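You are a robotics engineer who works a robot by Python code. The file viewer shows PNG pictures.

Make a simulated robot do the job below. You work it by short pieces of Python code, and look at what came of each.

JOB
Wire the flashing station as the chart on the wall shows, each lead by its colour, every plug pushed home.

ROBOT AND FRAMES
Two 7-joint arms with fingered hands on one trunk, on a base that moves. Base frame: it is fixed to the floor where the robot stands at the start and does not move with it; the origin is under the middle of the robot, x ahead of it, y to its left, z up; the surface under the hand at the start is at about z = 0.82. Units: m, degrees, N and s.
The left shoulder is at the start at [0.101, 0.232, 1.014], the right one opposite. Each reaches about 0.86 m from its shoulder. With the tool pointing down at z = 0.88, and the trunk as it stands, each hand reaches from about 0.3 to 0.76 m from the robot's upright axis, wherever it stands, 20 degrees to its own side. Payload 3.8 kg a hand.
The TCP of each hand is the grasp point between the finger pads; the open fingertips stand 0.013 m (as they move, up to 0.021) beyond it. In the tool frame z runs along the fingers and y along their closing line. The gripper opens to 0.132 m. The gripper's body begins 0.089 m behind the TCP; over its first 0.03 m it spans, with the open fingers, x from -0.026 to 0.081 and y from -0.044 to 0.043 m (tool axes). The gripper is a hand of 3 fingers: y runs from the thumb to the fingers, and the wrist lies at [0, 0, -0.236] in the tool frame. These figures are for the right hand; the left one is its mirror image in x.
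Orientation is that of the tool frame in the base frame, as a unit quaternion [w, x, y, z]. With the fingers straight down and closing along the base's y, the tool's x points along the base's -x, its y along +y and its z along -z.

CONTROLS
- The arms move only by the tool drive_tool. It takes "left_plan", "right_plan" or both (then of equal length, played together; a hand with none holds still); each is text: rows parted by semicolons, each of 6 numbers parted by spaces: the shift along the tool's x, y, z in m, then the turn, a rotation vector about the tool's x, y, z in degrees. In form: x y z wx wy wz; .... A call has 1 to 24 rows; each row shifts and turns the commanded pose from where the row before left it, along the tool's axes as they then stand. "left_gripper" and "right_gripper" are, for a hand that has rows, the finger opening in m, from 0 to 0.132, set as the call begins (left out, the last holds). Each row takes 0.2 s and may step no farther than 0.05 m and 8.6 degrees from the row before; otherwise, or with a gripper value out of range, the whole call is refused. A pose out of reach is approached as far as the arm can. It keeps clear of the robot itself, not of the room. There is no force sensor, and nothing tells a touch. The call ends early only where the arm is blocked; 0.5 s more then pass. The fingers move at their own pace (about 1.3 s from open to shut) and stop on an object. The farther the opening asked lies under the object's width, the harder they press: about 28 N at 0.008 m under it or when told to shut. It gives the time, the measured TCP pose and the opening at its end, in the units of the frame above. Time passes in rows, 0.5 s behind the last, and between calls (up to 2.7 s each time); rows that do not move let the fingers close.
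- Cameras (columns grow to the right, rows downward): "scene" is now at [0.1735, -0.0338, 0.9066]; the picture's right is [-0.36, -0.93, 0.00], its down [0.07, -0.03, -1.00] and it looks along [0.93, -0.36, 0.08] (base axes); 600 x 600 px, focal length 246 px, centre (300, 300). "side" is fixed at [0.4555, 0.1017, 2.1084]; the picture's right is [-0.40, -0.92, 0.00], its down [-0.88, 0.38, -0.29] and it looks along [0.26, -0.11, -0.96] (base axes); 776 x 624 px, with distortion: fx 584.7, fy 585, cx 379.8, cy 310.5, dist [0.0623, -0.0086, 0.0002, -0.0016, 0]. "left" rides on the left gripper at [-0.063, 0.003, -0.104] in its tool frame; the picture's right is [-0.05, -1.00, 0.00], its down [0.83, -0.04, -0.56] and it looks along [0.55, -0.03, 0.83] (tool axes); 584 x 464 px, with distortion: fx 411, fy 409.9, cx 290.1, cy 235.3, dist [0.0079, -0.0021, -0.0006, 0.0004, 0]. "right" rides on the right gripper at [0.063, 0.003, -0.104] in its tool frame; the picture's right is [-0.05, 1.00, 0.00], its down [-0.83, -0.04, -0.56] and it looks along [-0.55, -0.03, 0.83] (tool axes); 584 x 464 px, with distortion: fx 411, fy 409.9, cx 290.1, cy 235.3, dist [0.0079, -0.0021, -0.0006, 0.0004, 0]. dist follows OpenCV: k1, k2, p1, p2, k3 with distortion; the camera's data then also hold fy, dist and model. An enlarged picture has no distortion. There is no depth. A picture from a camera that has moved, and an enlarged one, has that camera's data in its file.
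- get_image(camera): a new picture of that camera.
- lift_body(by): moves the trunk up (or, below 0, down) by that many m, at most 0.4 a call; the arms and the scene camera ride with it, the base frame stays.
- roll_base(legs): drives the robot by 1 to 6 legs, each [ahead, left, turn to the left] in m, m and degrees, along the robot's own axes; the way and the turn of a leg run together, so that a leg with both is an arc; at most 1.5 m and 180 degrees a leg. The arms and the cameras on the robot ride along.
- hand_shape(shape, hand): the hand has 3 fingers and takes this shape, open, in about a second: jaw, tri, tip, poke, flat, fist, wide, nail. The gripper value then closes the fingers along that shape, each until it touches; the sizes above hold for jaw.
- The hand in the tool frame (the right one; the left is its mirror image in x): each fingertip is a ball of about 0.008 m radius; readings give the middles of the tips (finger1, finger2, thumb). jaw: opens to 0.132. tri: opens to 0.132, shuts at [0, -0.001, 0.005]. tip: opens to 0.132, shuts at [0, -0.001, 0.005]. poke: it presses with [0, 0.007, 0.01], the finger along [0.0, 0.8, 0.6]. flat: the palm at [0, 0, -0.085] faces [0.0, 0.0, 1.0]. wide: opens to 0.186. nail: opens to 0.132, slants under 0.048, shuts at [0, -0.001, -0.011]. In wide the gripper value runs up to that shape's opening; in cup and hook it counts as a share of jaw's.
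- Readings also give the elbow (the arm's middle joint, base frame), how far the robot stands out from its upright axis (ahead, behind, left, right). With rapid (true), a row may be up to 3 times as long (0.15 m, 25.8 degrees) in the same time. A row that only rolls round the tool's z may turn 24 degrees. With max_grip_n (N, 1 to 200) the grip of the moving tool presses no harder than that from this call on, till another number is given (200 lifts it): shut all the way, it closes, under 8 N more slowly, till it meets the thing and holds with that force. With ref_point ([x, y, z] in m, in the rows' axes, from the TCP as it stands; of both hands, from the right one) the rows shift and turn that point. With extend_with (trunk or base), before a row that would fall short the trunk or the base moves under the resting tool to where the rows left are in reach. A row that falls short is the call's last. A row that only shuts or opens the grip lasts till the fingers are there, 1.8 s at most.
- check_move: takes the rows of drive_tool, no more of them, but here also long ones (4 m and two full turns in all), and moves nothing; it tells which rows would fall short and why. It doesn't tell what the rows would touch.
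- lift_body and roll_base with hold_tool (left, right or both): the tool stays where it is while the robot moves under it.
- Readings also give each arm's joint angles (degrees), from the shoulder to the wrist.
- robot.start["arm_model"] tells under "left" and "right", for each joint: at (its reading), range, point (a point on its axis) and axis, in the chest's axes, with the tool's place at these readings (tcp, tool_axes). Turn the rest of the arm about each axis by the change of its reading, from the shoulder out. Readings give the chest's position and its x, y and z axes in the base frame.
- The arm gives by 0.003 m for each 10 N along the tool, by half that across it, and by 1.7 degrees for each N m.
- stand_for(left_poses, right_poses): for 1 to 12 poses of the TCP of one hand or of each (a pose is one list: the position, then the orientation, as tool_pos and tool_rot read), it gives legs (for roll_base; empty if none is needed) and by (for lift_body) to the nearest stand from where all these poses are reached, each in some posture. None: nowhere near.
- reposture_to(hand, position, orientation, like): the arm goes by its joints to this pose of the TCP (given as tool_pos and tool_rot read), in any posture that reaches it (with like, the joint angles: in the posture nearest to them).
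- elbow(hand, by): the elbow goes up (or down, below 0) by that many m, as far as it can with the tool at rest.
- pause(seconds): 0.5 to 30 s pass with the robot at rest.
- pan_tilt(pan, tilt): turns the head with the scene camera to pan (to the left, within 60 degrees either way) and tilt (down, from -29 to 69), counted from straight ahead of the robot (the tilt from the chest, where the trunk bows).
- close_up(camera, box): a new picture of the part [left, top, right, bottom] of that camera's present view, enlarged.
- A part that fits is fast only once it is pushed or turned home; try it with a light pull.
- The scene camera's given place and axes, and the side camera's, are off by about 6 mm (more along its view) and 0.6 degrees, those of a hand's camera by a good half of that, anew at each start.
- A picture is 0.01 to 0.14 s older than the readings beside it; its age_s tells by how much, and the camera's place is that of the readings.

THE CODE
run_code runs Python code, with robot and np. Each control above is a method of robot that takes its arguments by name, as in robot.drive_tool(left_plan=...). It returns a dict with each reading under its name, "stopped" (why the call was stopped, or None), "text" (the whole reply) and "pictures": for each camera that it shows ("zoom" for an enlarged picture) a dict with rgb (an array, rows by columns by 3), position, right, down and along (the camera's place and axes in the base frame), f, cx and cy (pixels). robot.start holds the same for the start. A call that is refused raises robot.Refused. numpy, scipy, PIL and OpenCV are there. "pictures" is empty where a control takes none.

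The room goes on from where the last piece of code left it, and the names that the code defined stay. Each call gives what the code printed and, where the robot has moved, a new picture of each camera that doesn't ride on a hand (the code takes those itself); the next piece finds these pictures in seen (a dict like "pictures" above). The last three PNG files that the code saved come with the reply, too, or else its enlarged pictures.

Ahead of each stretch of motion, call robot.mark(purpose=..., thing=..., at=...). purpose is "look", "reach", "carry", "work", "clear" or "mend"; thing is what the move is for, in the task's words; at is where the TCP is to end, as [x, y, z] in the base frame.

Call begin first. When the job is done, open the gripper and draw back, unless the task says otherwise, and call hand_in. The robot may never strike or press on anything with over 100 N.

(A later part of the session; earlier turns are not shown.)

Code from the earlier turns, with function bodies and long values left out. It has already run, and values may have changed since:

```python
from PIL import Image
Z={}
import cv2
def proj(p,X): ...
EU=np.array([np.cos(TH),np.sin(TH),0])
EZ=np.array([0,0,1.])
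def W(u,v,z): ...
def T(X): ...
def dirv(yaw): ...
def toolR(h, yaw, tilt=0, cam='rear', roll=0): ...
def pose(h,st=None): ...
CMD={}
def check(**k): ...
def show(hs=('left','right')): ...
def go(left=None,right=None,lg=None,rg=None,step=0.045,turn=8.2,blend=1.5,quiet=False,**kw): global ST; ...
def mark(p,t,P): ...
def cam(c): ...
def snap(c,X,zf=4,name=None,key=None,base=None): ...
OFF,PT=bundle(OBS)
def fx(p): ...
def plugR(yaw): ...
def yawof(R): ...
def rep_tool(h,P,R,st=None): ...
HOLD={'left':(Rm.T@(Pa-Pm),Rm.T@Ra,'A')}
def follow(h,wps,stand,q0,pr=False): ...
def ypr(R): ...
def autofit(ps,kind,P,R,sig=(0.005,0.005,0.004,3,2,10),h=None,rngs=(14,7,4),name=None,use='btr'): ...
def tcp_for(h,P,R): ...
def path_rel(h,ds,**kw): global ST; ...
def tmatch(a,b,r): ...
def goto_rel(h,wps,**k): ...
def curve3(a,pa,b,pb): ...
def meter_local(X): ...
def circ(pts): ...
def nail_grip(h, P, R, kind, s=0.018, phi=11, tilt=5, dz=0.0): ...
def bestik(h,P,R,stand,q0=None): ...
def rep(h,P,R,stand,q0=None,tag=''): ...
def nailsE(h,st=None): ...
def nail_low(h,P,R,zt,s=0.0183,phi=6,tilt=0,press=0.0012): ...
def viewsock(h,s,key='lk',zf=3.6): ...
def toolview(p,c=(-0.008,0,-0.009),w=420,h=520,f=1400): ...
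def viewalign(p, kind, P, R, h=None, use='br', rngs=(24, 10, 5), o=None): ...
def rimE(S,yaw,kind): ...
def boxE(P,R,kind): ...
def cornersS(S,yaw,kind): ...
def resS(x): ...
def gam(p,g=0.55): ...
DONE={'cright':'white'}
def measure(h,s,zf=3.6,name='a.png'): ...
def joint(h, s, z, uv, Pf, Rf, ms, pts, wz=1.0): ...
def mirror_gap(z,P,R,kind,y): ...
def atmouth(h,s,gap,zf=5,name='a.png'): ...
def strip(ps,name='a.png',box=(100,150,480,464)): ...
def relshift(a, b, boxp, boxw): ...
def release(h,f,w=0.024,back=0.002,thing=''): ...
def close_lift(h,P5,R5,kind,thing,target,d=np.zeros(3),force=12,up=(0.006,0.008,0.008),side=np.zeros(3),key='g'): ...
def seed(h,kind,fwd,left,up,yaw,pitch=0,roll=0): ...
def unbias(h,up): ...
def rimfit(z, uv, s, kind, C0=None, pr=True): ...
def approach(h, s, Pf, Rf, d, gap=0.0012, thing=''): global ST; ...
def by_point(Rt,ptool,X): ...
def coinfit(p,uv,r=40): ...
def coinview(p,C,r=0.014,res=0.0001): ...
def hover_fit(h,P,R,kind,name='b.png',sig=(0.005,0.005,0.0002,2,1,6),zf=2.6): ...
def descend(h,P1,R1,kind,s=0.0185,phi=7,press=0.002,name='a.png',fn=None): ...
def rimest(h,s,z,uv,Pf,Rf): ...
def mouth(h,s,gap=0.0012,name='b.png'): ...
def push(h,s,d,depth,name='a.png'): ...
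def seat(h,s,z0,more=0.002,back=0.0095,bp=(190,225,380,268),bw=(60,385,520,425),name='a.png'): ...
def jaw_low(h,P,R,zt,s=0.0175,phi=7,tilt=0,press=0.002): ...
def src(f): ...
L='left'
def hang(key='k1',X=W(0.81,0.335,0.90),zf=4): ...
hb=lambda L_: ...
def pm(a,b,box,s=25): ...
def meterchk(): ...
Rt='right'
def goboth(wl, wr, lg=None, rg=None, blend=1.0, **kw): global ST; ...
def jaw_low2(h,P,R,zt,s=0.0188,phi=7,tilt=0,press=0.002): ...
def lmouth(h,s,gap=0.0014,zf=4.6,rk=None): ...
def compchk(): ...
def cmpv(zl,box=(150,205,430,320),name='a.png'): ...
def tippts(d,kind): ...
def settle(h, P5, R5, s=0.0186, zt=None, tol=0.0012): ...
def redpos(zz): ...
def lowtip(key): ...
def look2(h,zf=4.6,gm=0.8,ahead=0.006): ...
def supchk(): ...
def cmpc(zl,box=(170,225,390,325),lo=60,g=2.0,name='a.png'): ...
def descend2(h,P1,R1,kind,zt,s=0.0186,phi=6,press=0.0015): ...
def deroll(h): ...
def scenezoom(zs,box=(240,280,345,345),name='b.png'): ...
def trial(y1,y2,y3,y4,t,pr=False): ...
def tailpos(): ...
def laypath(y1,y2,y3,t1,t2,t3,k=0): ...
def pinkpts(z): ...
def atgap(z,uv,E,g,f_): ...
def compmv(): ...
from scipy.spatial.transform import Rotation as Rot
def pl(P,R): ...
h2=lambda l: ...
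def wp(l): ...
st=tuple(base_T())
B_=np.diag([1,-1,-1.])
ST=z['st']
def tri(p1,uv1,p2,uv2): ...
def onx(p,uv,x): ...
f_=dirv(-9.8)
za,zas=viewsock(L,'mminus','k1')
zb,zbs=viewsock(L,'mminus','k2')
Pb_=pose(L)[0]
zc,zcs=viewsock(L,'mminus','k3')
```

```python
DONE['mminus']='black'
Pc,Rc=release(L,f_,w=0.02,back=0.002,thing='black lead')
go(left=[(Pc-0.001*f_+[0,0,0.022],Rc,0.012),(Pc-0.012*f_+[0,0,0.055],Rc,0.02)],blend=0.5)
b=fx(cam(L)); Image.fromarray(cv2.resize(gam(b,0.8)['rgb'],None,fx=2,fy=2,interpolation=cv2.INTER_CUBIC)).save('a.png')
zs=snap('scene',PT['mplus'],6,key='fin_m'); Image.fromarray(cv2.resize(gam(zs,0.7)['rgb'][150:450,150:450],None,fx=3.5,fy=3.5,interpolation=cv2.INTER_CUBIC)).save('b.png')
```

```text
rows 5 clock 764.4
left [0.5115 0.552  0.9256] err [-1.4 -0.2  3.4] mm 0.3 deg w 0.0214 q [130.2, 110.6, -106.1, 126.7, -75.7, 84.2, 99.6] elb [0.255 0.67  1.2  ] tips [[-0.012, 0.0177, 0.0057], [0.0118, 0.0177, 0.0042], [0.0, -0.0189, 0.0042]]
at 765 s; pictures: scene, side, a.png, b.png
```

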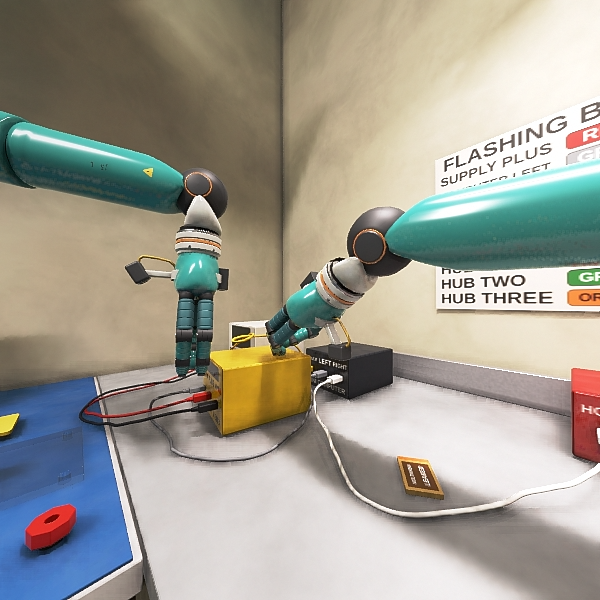

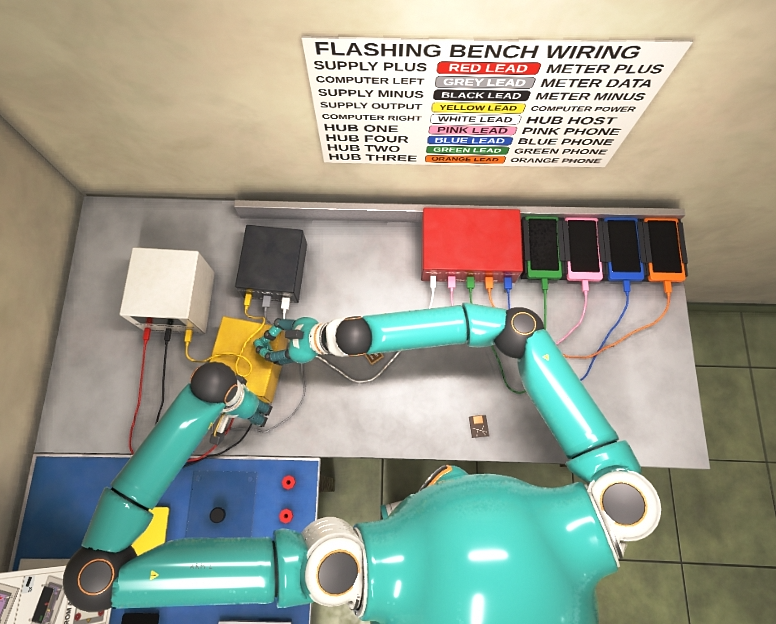

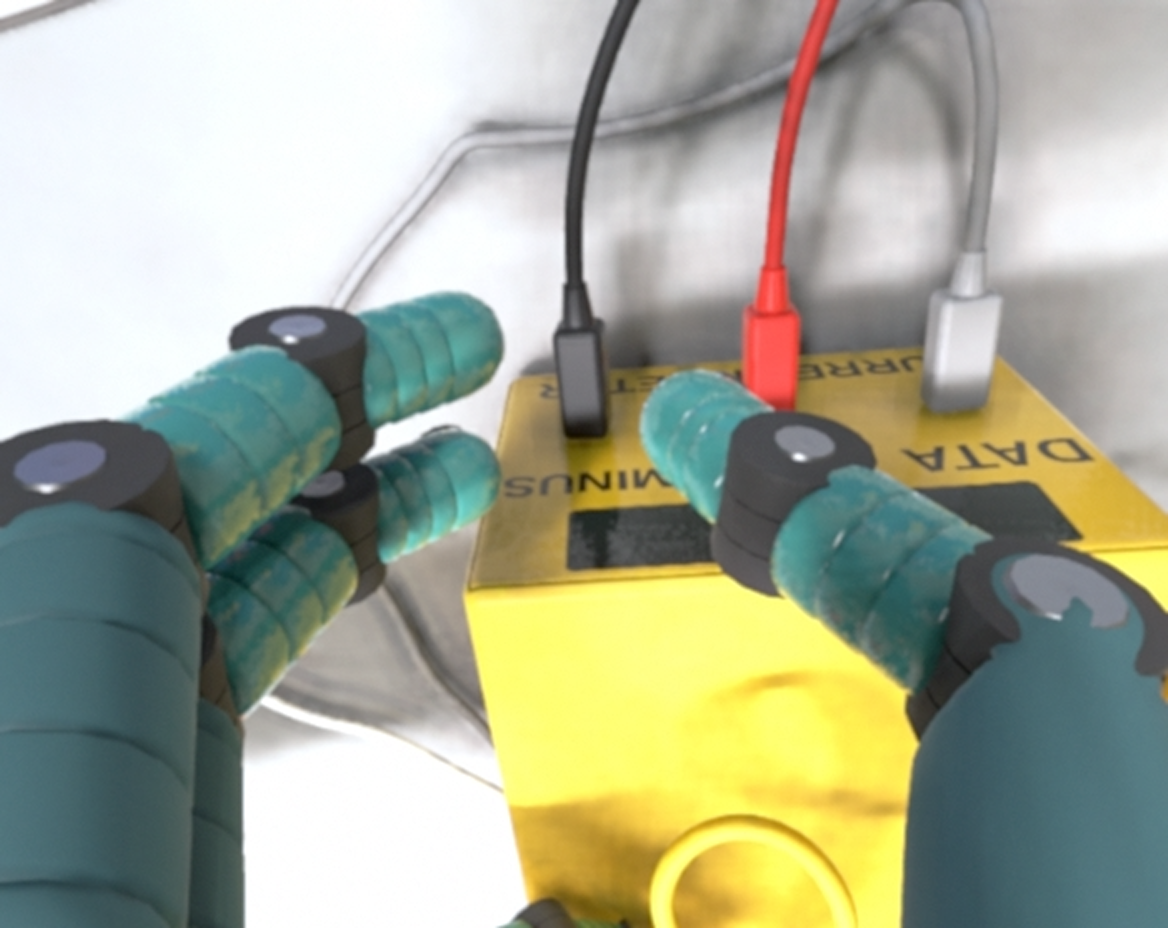

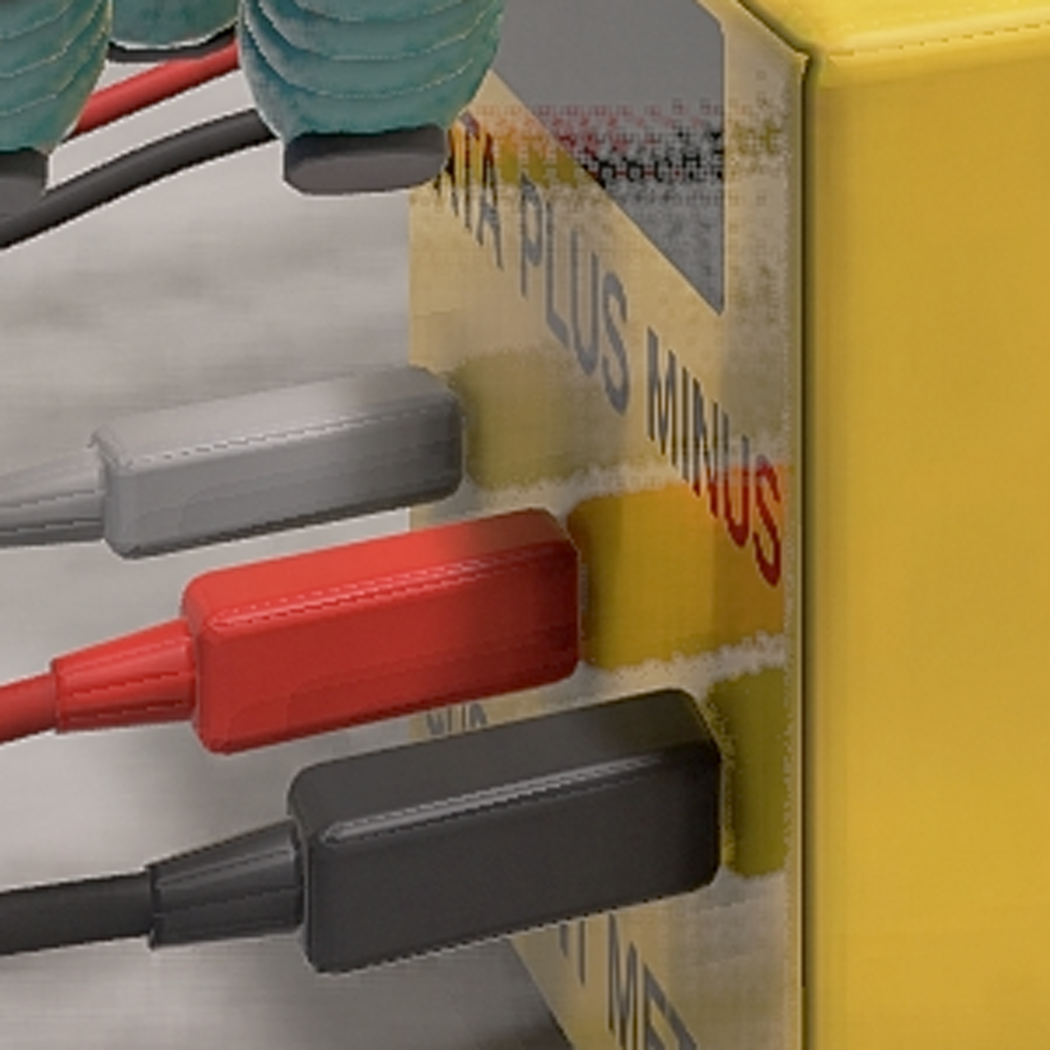

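```python
print({k:T(v).round(3) for k,v in PT.items()})
def big(c,X,zf,key=None,gm=0.8,s=1.5):
    z=snap(c,X,zf,key=key); return cv2.resize(gam(z,gm)['rgb'],None,fx=s,fy=s,interpolation=cv2.INTER_CUBIC)
Image.fromarray(big('side',PT['cleft']-0.008*EU,12,'fc')).save('a.png')
Image.fromarray(big('side',(PT['two'])-0.008*EU,7.5,'fh',s=1.9)).save('b.png')
a=big('side',(PT['pgreen']+PT['ppink'])/2-0.005*EU,11,'fp1',s=1.5)[250:700]; b=big('side',(PT['pblue']+PT['porange'])/2-0.005*EU,11,'fp2',s=1.5)[250:700]
Image.fromarray(np.vstack([a,b])).save('c.png')
```

```text
{'bat': array([0.792, 0.061, 0.861]), 'bct': array([0.747, 0.078, 0.861]), 'cleft': array([0.772, 0.543, 0.861]), 'coin': array([ 0.668, -0.128,  0.861]), 'cpow': array([0.774, 0.584, 0.861]), 'cright': array([0.765, 0.499, 0.861]), 'four': array([0.83 , 0.005, 0.861]), 'gat': array([0.566, 0.672, 0.861]), 'gct': array([0.52 , 0.691, 0.861]), 'host': array([0.831, 0.173, 0.861]), 'mdata': array([0.562, 0.631, 0.861]), 'mminus': array([0.546, 0.545, 0.861]), 'mplus': array([0.553, 0.586, 0.861]), 'one': array([0.831, 0.131, 0.861]), 'pblue': array([ 0.828, -0.259,  0.861]), 'pgreen': array([ 0.829, -0.079,  0.861]), 'porange': array([ 0.828, -0.349,  0.861]), 'ppink': array([ 0.828, -0.169,  0.861]), 'splus': array([0.697, 0.798, 0.861]), 'three': array([0.831, 0.047, 0.861]), 'two': array([0.831, 0.089, 0.861]), 'wct': array([ 0.783, -0.118,  0.861]), 'sminus': array([0.696, 0.752, 0.861]), 'sout': array([0.695, 0.707, 0.861])}
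at 769 s; pictures: a.png, b.png, c.png
```

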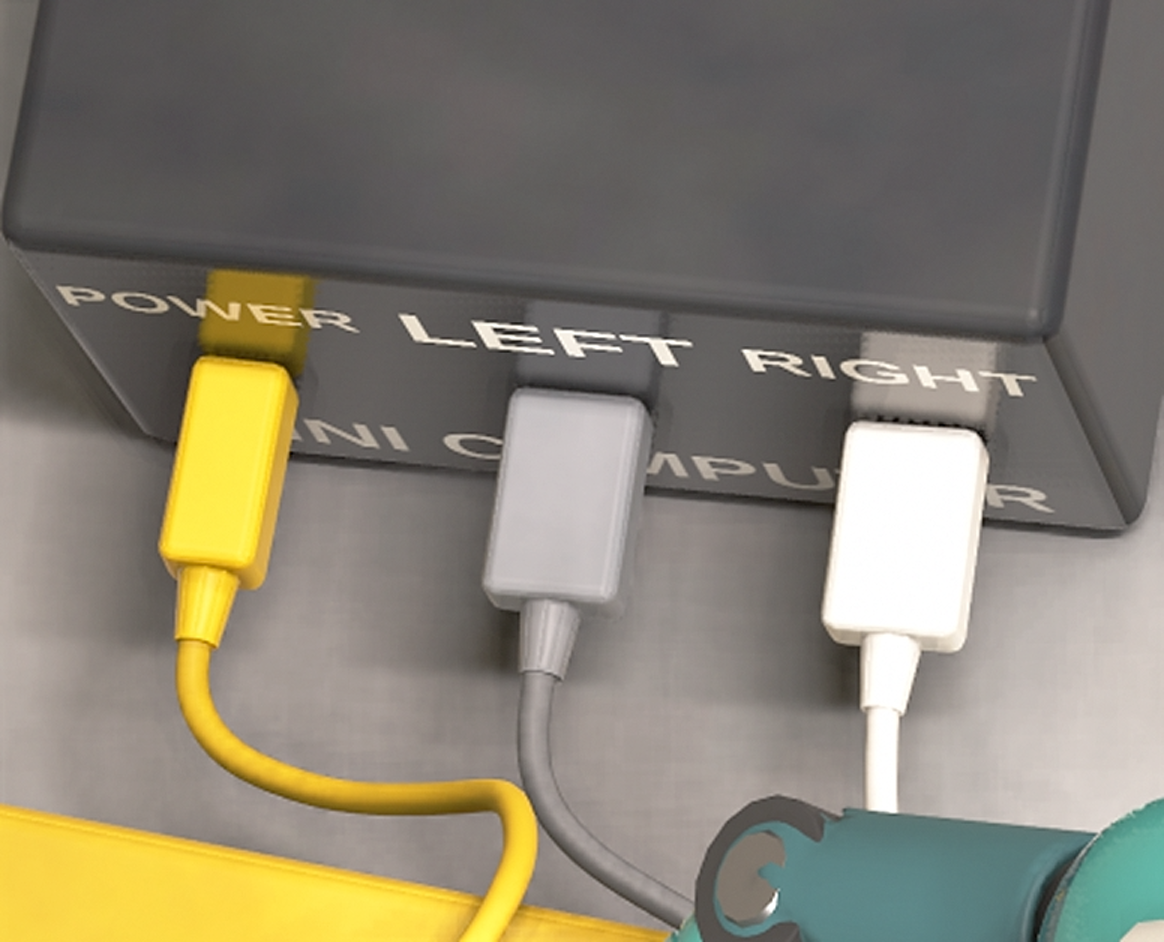

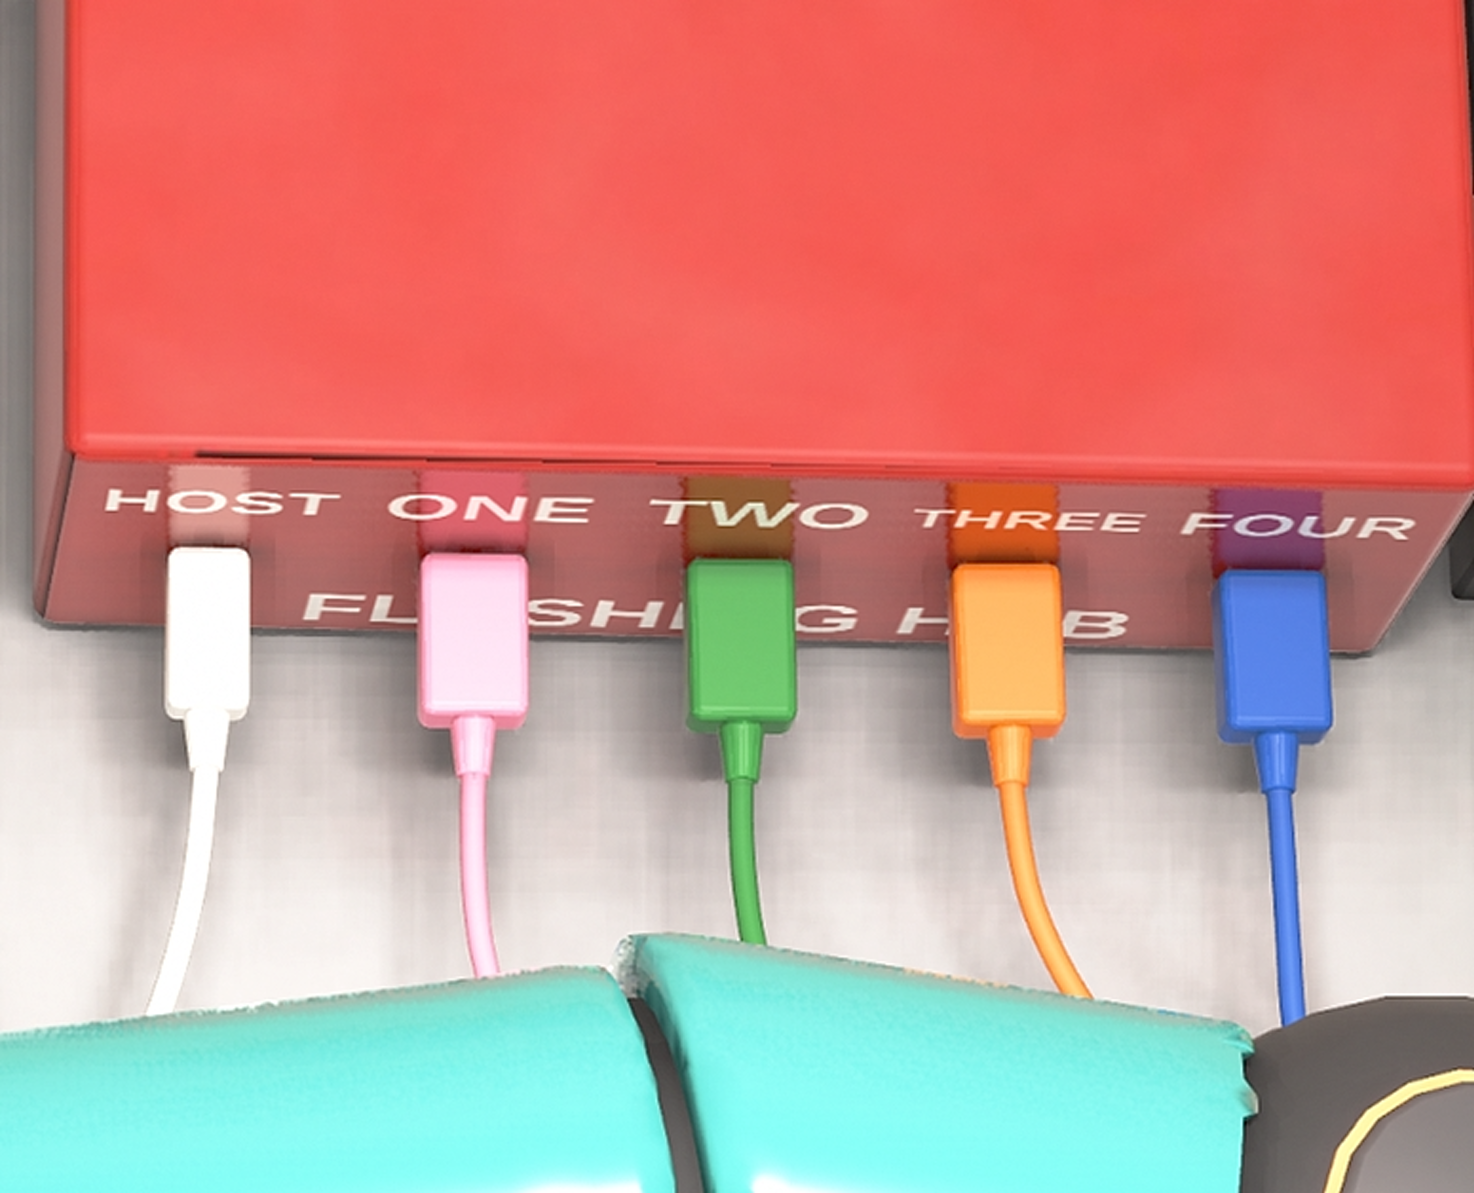

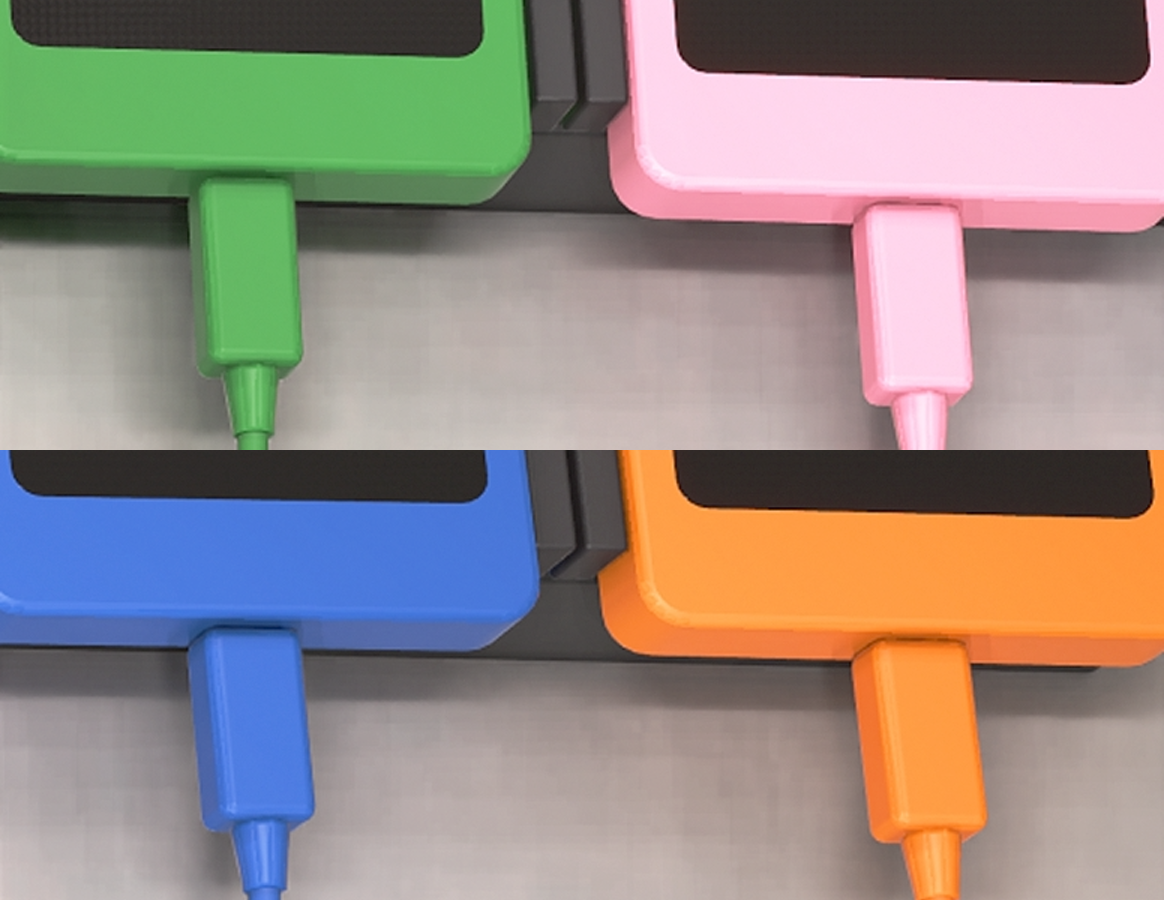

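```python
rows=[]
for X in [PT['cleft'],PT['cright']+0.003*EU,PT['splus'],PT['sminus']]:
    z=snap('side',X-0.003*EU+0.005*EZ,6); q=proj(z,X-0.005*EU+0.005*EZ).round().astype(int)
    c=z['rgb'][q[1]-26:q[1]+22,q[0]-40:q[0]+40]; rows.append(cv2.resize(gam({'rgb':c},0.8)['rgb'],None,fx=8,fy=8,interpolation=cv2.INTER_CUBIC))
Image.fromarray(np.vstack([np.hstack(rows[:2]),np.hstack(rows[2:])])).save('a.png')
zs=snap('scene',PT['cright'],6); Image.fromarray(cv2.resize(gam(zs,0.7)['rgb'][200:400,180:420],None,fx=4.5,fy=4.5,interpolation=cv2.INTER_CUBIC)).save('b.png')
Image.fromarray(cv2.resize(gam(Z['cr1'],0.7)['rgb'],None,fx=1.6,fy=1.6)).save('c.png')
```

```text
at 772 s; pictures: a.png, b.png, c.png
```

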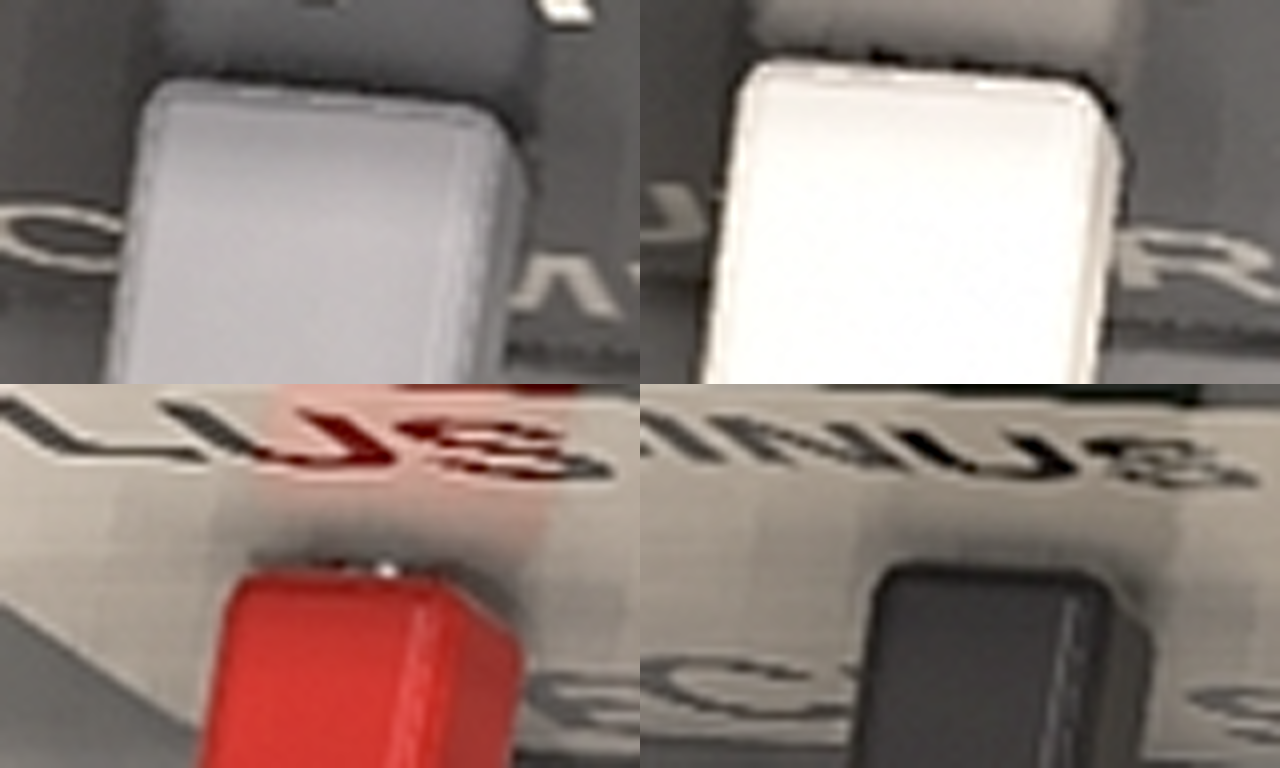

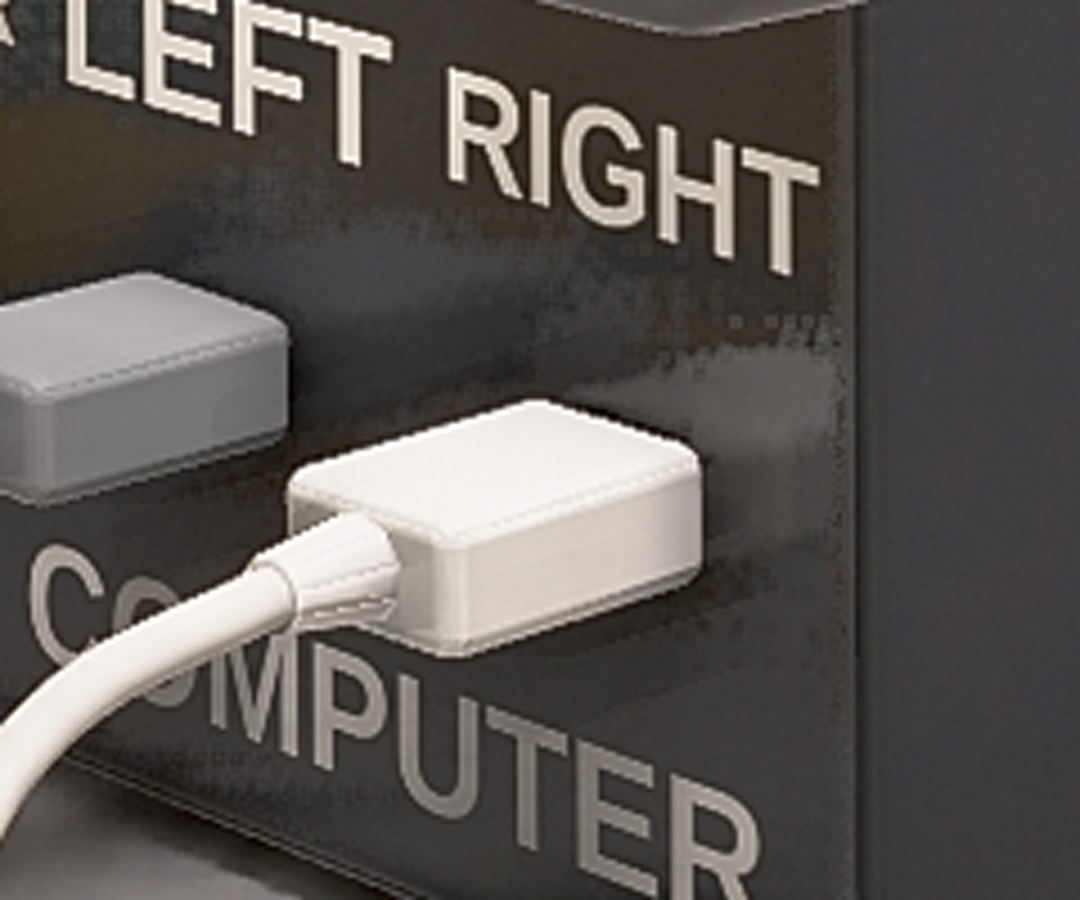

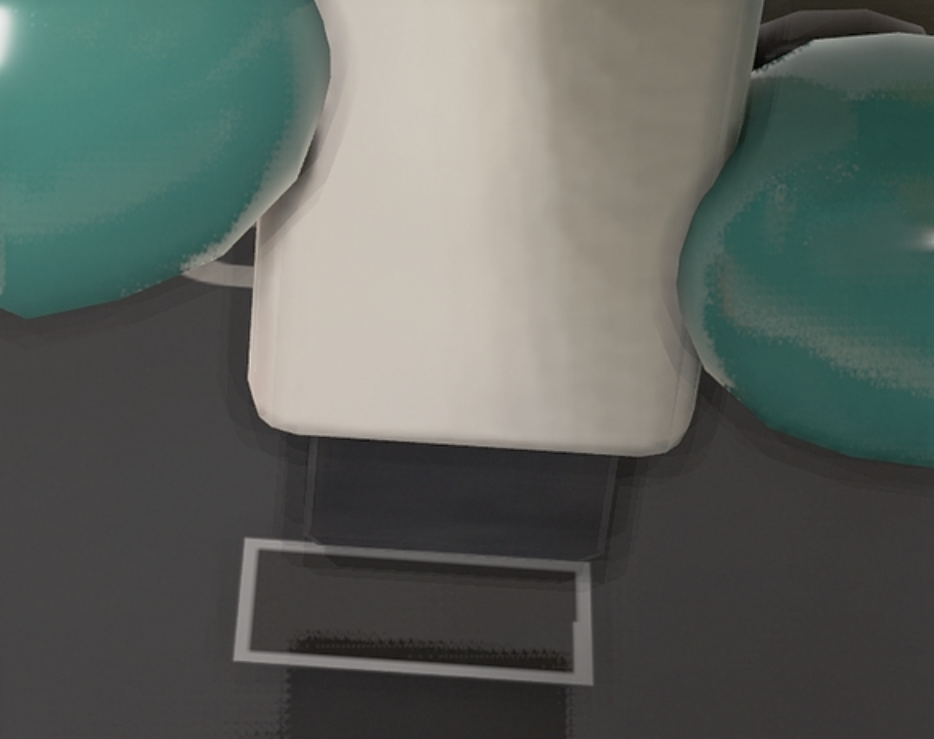

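```python
f_=dirv(-1.7); l_=dirv(88.3)
PT['splus']=W(0.698,0.7982,0.861)
Pq=PT['splus']-0.0012*f_; Rq=plugR(-1.7)
HG=(np.array([0.0208,-0.0021,0.0065]),B_@Rot.from_euler('ZYX',[7.5,-0.5,0],degrees=True).as_matrix(),'B')
HOLD[L]=HG; Pg,Rg=tcp_for(L,Pq,Rq); HOLD.pop(L); print(T(Pg).round(4))
Ph=Pg-0.004*f_+0.034*EZ
wl=[(W(0.505,0.61,0.955),toolR(L,-15,0)),(W(0.56,0.75,0.95),toolR(L,-10,0)),(Ph-0.025*f_+0.012*EZ,Rg,0.03),(Ph,Rg,0.015)]
Pr,Rr_=CMD[Rt]
wr=[(Pr+0.03*EZ,Rr_,0.015),(W(0.655,0.44,1.02),toolR(Rt,80,52)),(W(0.68,0.18,1.07),toolR(Rt,50,25)),(W(0.66,-0.03,1.06),toolR(Rt,15,5))]
r=check(left=wl+[(Pg,Rg),(Pg+0.012*f_,Rg)]); r=check(right=wr)
o=follow(L,[pose(L)]+wl+[(Pg+0.01*f_,Rg)],st,ST['left_joint angles'],pr=True)
```

```text
[0.676  0.7995 0.8677]
N 13 every row is in reach
left fingertips at the last pose, as now bent (base frame): [[0.938, 0.428, 0.864], [0.958, 0.414, 0.864], [0.969, 0.452, 0.865]]
N 17 every row is in reach
right fingertips at the last pose, as now bent (base frame): [[0.575, -0.299, 1.056], [0.599, -0.303, 1.057], [0.586, -0.307, 1.058]]
[ 0.23  0.11 11.2 ] N 13 worst 0.0 0.0 at 12 qmin [ 106.   72. -109.   33.  -77.   81.   49.] qmax [ 131.  117. -104.  127.  -58.   89.  100.]
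[[ 130.  111. -106.  127.  -76.   84.  100.    0.    0.]
 [ 131.  117. -105.  115.  -77.   89.   87.    0.    0.]
 [ 126.  106. -108.   84.  -73.   85.   69.    0.    0.]
 [ 117.   88. -109.   56.  -65.   82.   57.    0.    0.]
 [ 108.   75. -107.   36.  -59.   81.   50.    0.    0.]]
at 774 s; pictures: scene, side
```

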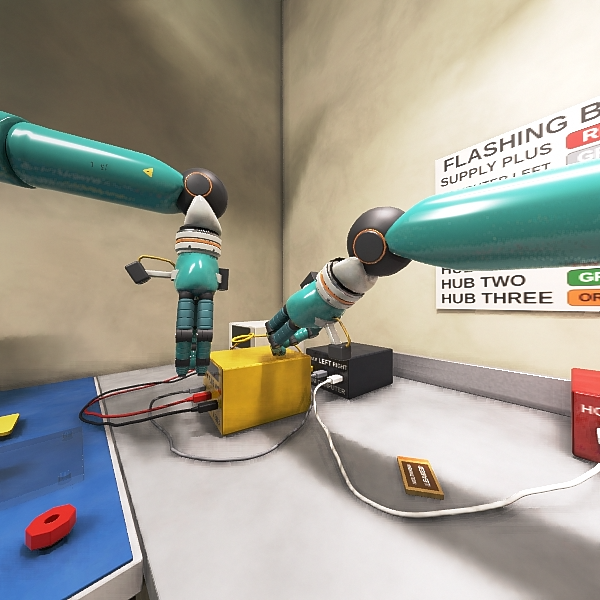

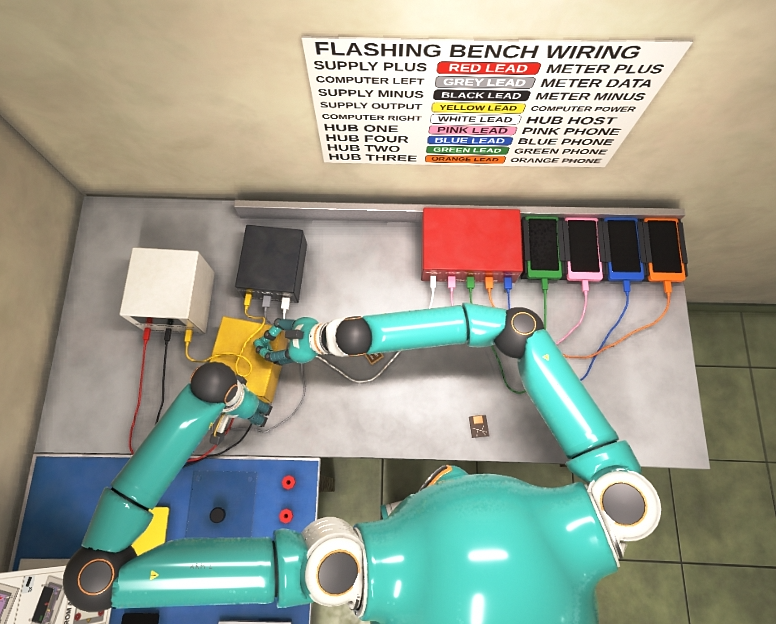

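```python
mark('reach','red lead',Pg)
goboth(wl,wr,blend=1.0)
z=fx(snap(L,Pq-0.010*f_,2.8,key='hv'))
P1,R1=autofit(z,'B',Pq,Rq,h=L,sig=(0.004,0.004,0.0003,4,2,2),rngs=(24,12,7,4),name='b.png'); print(T(P1).round(4),ypr(R1).round(1))
zz=fx(snap(L,Pq,5.5,key='red0')); Image.fromarray(cv2.resize(gam(zz,0.7)['rgb'],None,fx=1.6,fy=1.6,interpolation=cv2.INTER_CUBIC)).save('a.png')
```

```text
rows 17
left [0.6704 0.7971 0.9032] err [-1.6 -2.5  1.5] mm 0.3 deg w 0.0214 q [113.6, 78.0, -111.5, 41.2, -58.8, 81.8, 51.8] elb [0.428 0.632 1.168] tips [[-0.012, 0.0177, 0.0057], [0.0118, 0.0177, 0.0042], [0.0, -0.0189, 0.0042]]
right [ 0.6585 -0.0327  1.0589] err [-1.5 -2.7 -1.1] mm 0.1 deg w 0.0001 q [118.6, 86.3, -59.2, 124.7, 115.4, -100.7, -23.4] elb [ 0.575 -0.317  1.213] tips [[0.0112, 0.0038, 0.0047], [-0.0115, 0.0033, 0.0055], [0.0005, -0.0027, 0.0029]]
auto dx [-0.73 -0.78 -0.03] [ 0.7 -1.3 -0.2] sd [0.26 0.1  0.29] [1.4 1.7 0.2] n 80 in 67
[0.696  0.7975 0.861 ] [-2.  -1.3  0.7]
at 779 s; pictures: scene, side, b.png, a.png
```

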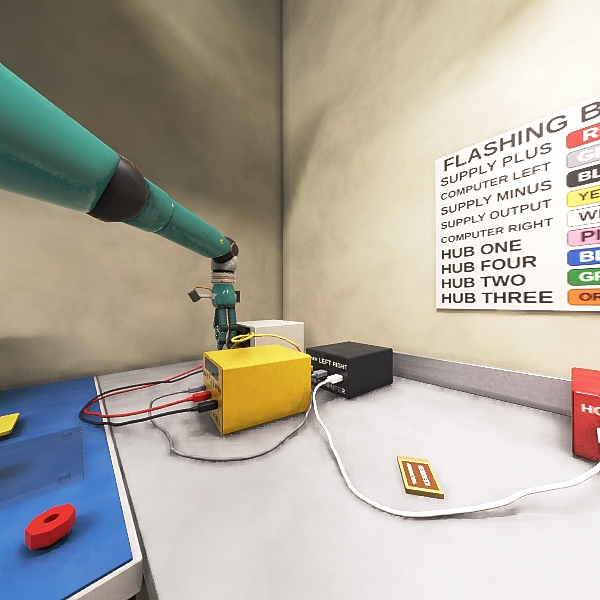

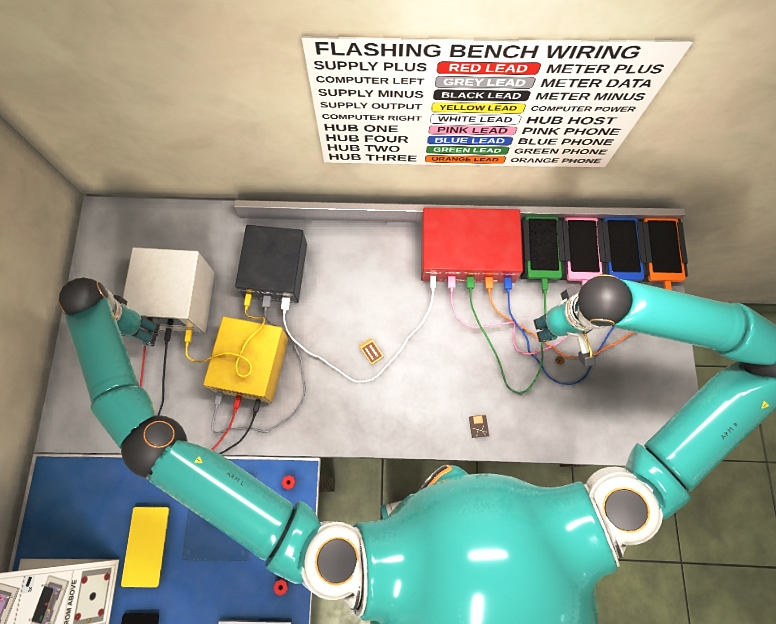

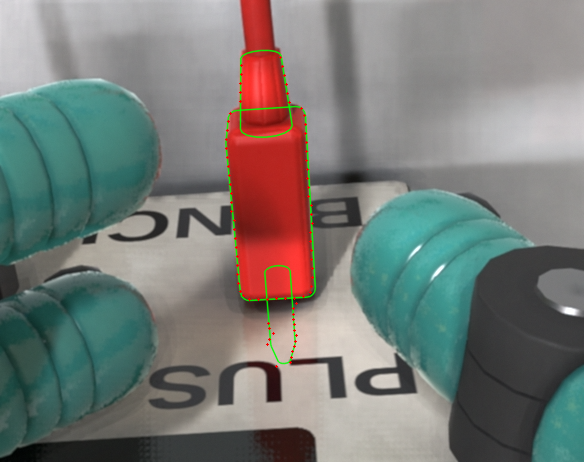

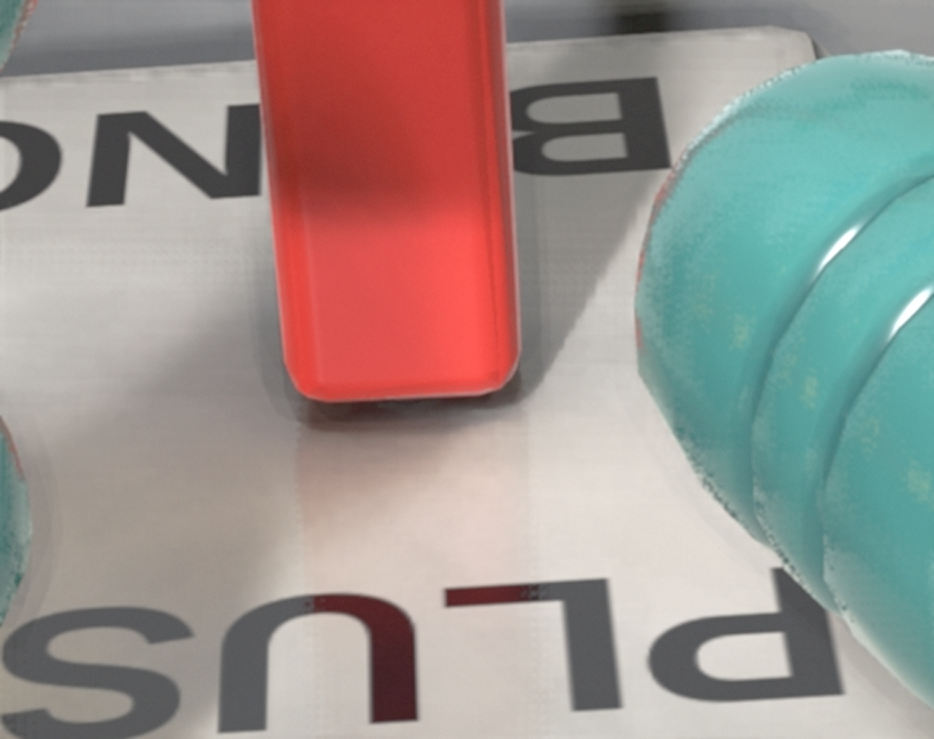

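```python
R1=plugR(-1.8)
HOLD[L]=HG; Pg,Rg=tcp_for(L,P1,R1); HOLD.pop(L); print(T(Pg).round(4))
goto_rel(L,[(Pg+0.012*EZ-0.001*f_,Rg,0.014),(Pg,Rg,0.006)],blend=0.4)
z=fx(snap(L,(290,225),2.5,key='dn')); P5,R5=autofit(z,'B',P1,R1,h=L,sig=(0.003,0.003,0.0004,3,2,2),rngs=(20,10,6,4),name='a.png',use='br'); rep_tool(L,P5,R5)
```

```text
[0.6752 0.7988 0.8677]
rows 5 clock 782.2
left [0.6761 0.7982 0.8678] err [-0.7 -3.   1.7] mm 0.3 deg w 0.0214 q [108.3, 75.4, -110.1, 38.2, -56.6, 78.8, 50.2] elb [0.437 0.629 1.148] tips [[-0.012, 0.0177, 0.0057], [0.0118, 0.0177, 0.0042], [0.0, -0.0189, 0.0042]]
auto dx [ 0.68 -0.86  0.02] [-0.4 -0.5 -0.5] sd [0.33 0.18 0.35] [1.4 1.7 0.4] n 69 in 63
in hand: front face fwd/left/up mm [20.59  1.76 -6.68] yaw/pitch(down+)/roll [ 7.  -0.9 -0. ]
at 782 s; pictures: scene, side, a.png
```

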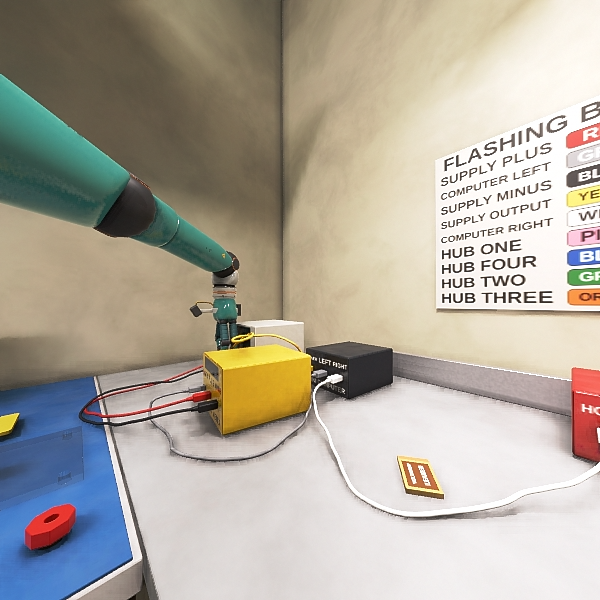

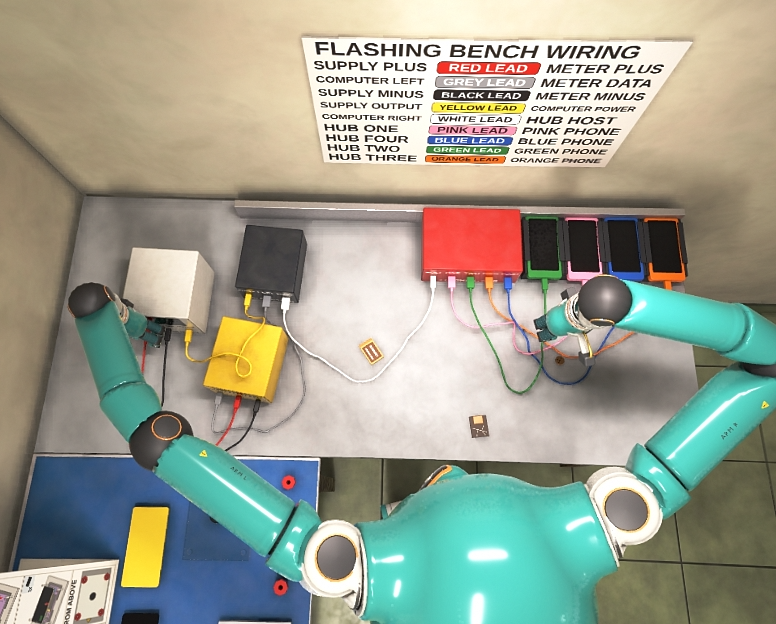

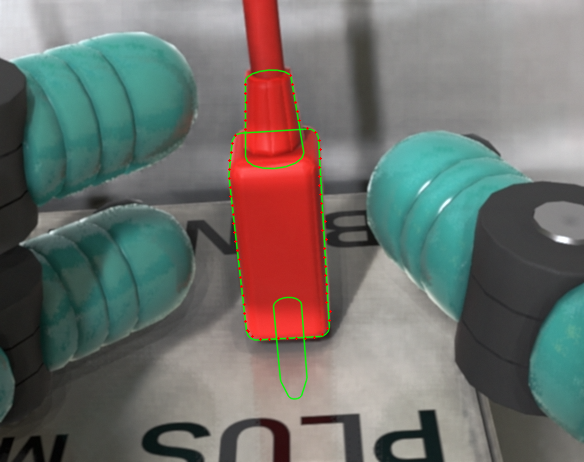

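```python
Pm,Rm=pose(L); HOLD[L]=(Rm.T@(P5-Pm),Rm.T@R5,'B')
zs0=snap('side',W(0.76,0.75,0.9),5,key='sup0')
mark('work','red lead',Pm+0.002*f_)
path_rel(L,[-0.0005*l_,np.zeros(3)],left_gripper=0.0,max_grip_n=20); show((L,))
za,_=viewsock(L,'splus','k1'); Pb_=pose(L)[0]
path_rel(L,[0.0022*f_-0.0003*EZ-0.0002*l_,0.0022*f_-0.0003*EZ-0.0002*l_,0.0016*f_-0.0002*EZ]); show((L,))
print('moved',(T(pose(L)[0]-Pb_)*1000).round(2))
zb,_=viewsock(L,'splus','k2')
cmpv([za,zb],box=(150,200,430,385))
zs1=snap('side',W(0.76,0.75,0.9),5,key='sup1'); Image.fromarray(np.hstack([zs0['rgb'],zs1['rgb']])).save('b.png')
```

```text
left [0.675  0.7989 0.8673] err [-1.8 -1.8  1.2] mm 0.3 deg w 0.0045 q [108.2, 75.2, -110.1, 37.7, -56.5, 79.0, 50.0] elb [0.436 0.627 1.147] tips [[-0.0119, 0.0104, 0.0051], [0.0121, 0.0117, 0.0052], [0.0004, -0.0102, 0.0031]]
left [0.6772 0.8009 0.8674] err [-5.6  0.7  2.1] mm 0.6 deg w 0.0046 q [107.6, 74.0, -109.9, 35.7, -56.3, 79.7, 49.5] elb [0.441 0.626 1.144] tips [[-0.0119, 0.0104, 0.0051], [0.0121, 0.0117, 0.0052], [0.0004, -0.0102, 0.0031]]
moved [2.16 1.99 0.1 ]
at 787 s; pictures: scene, side, a.png, b.png
```

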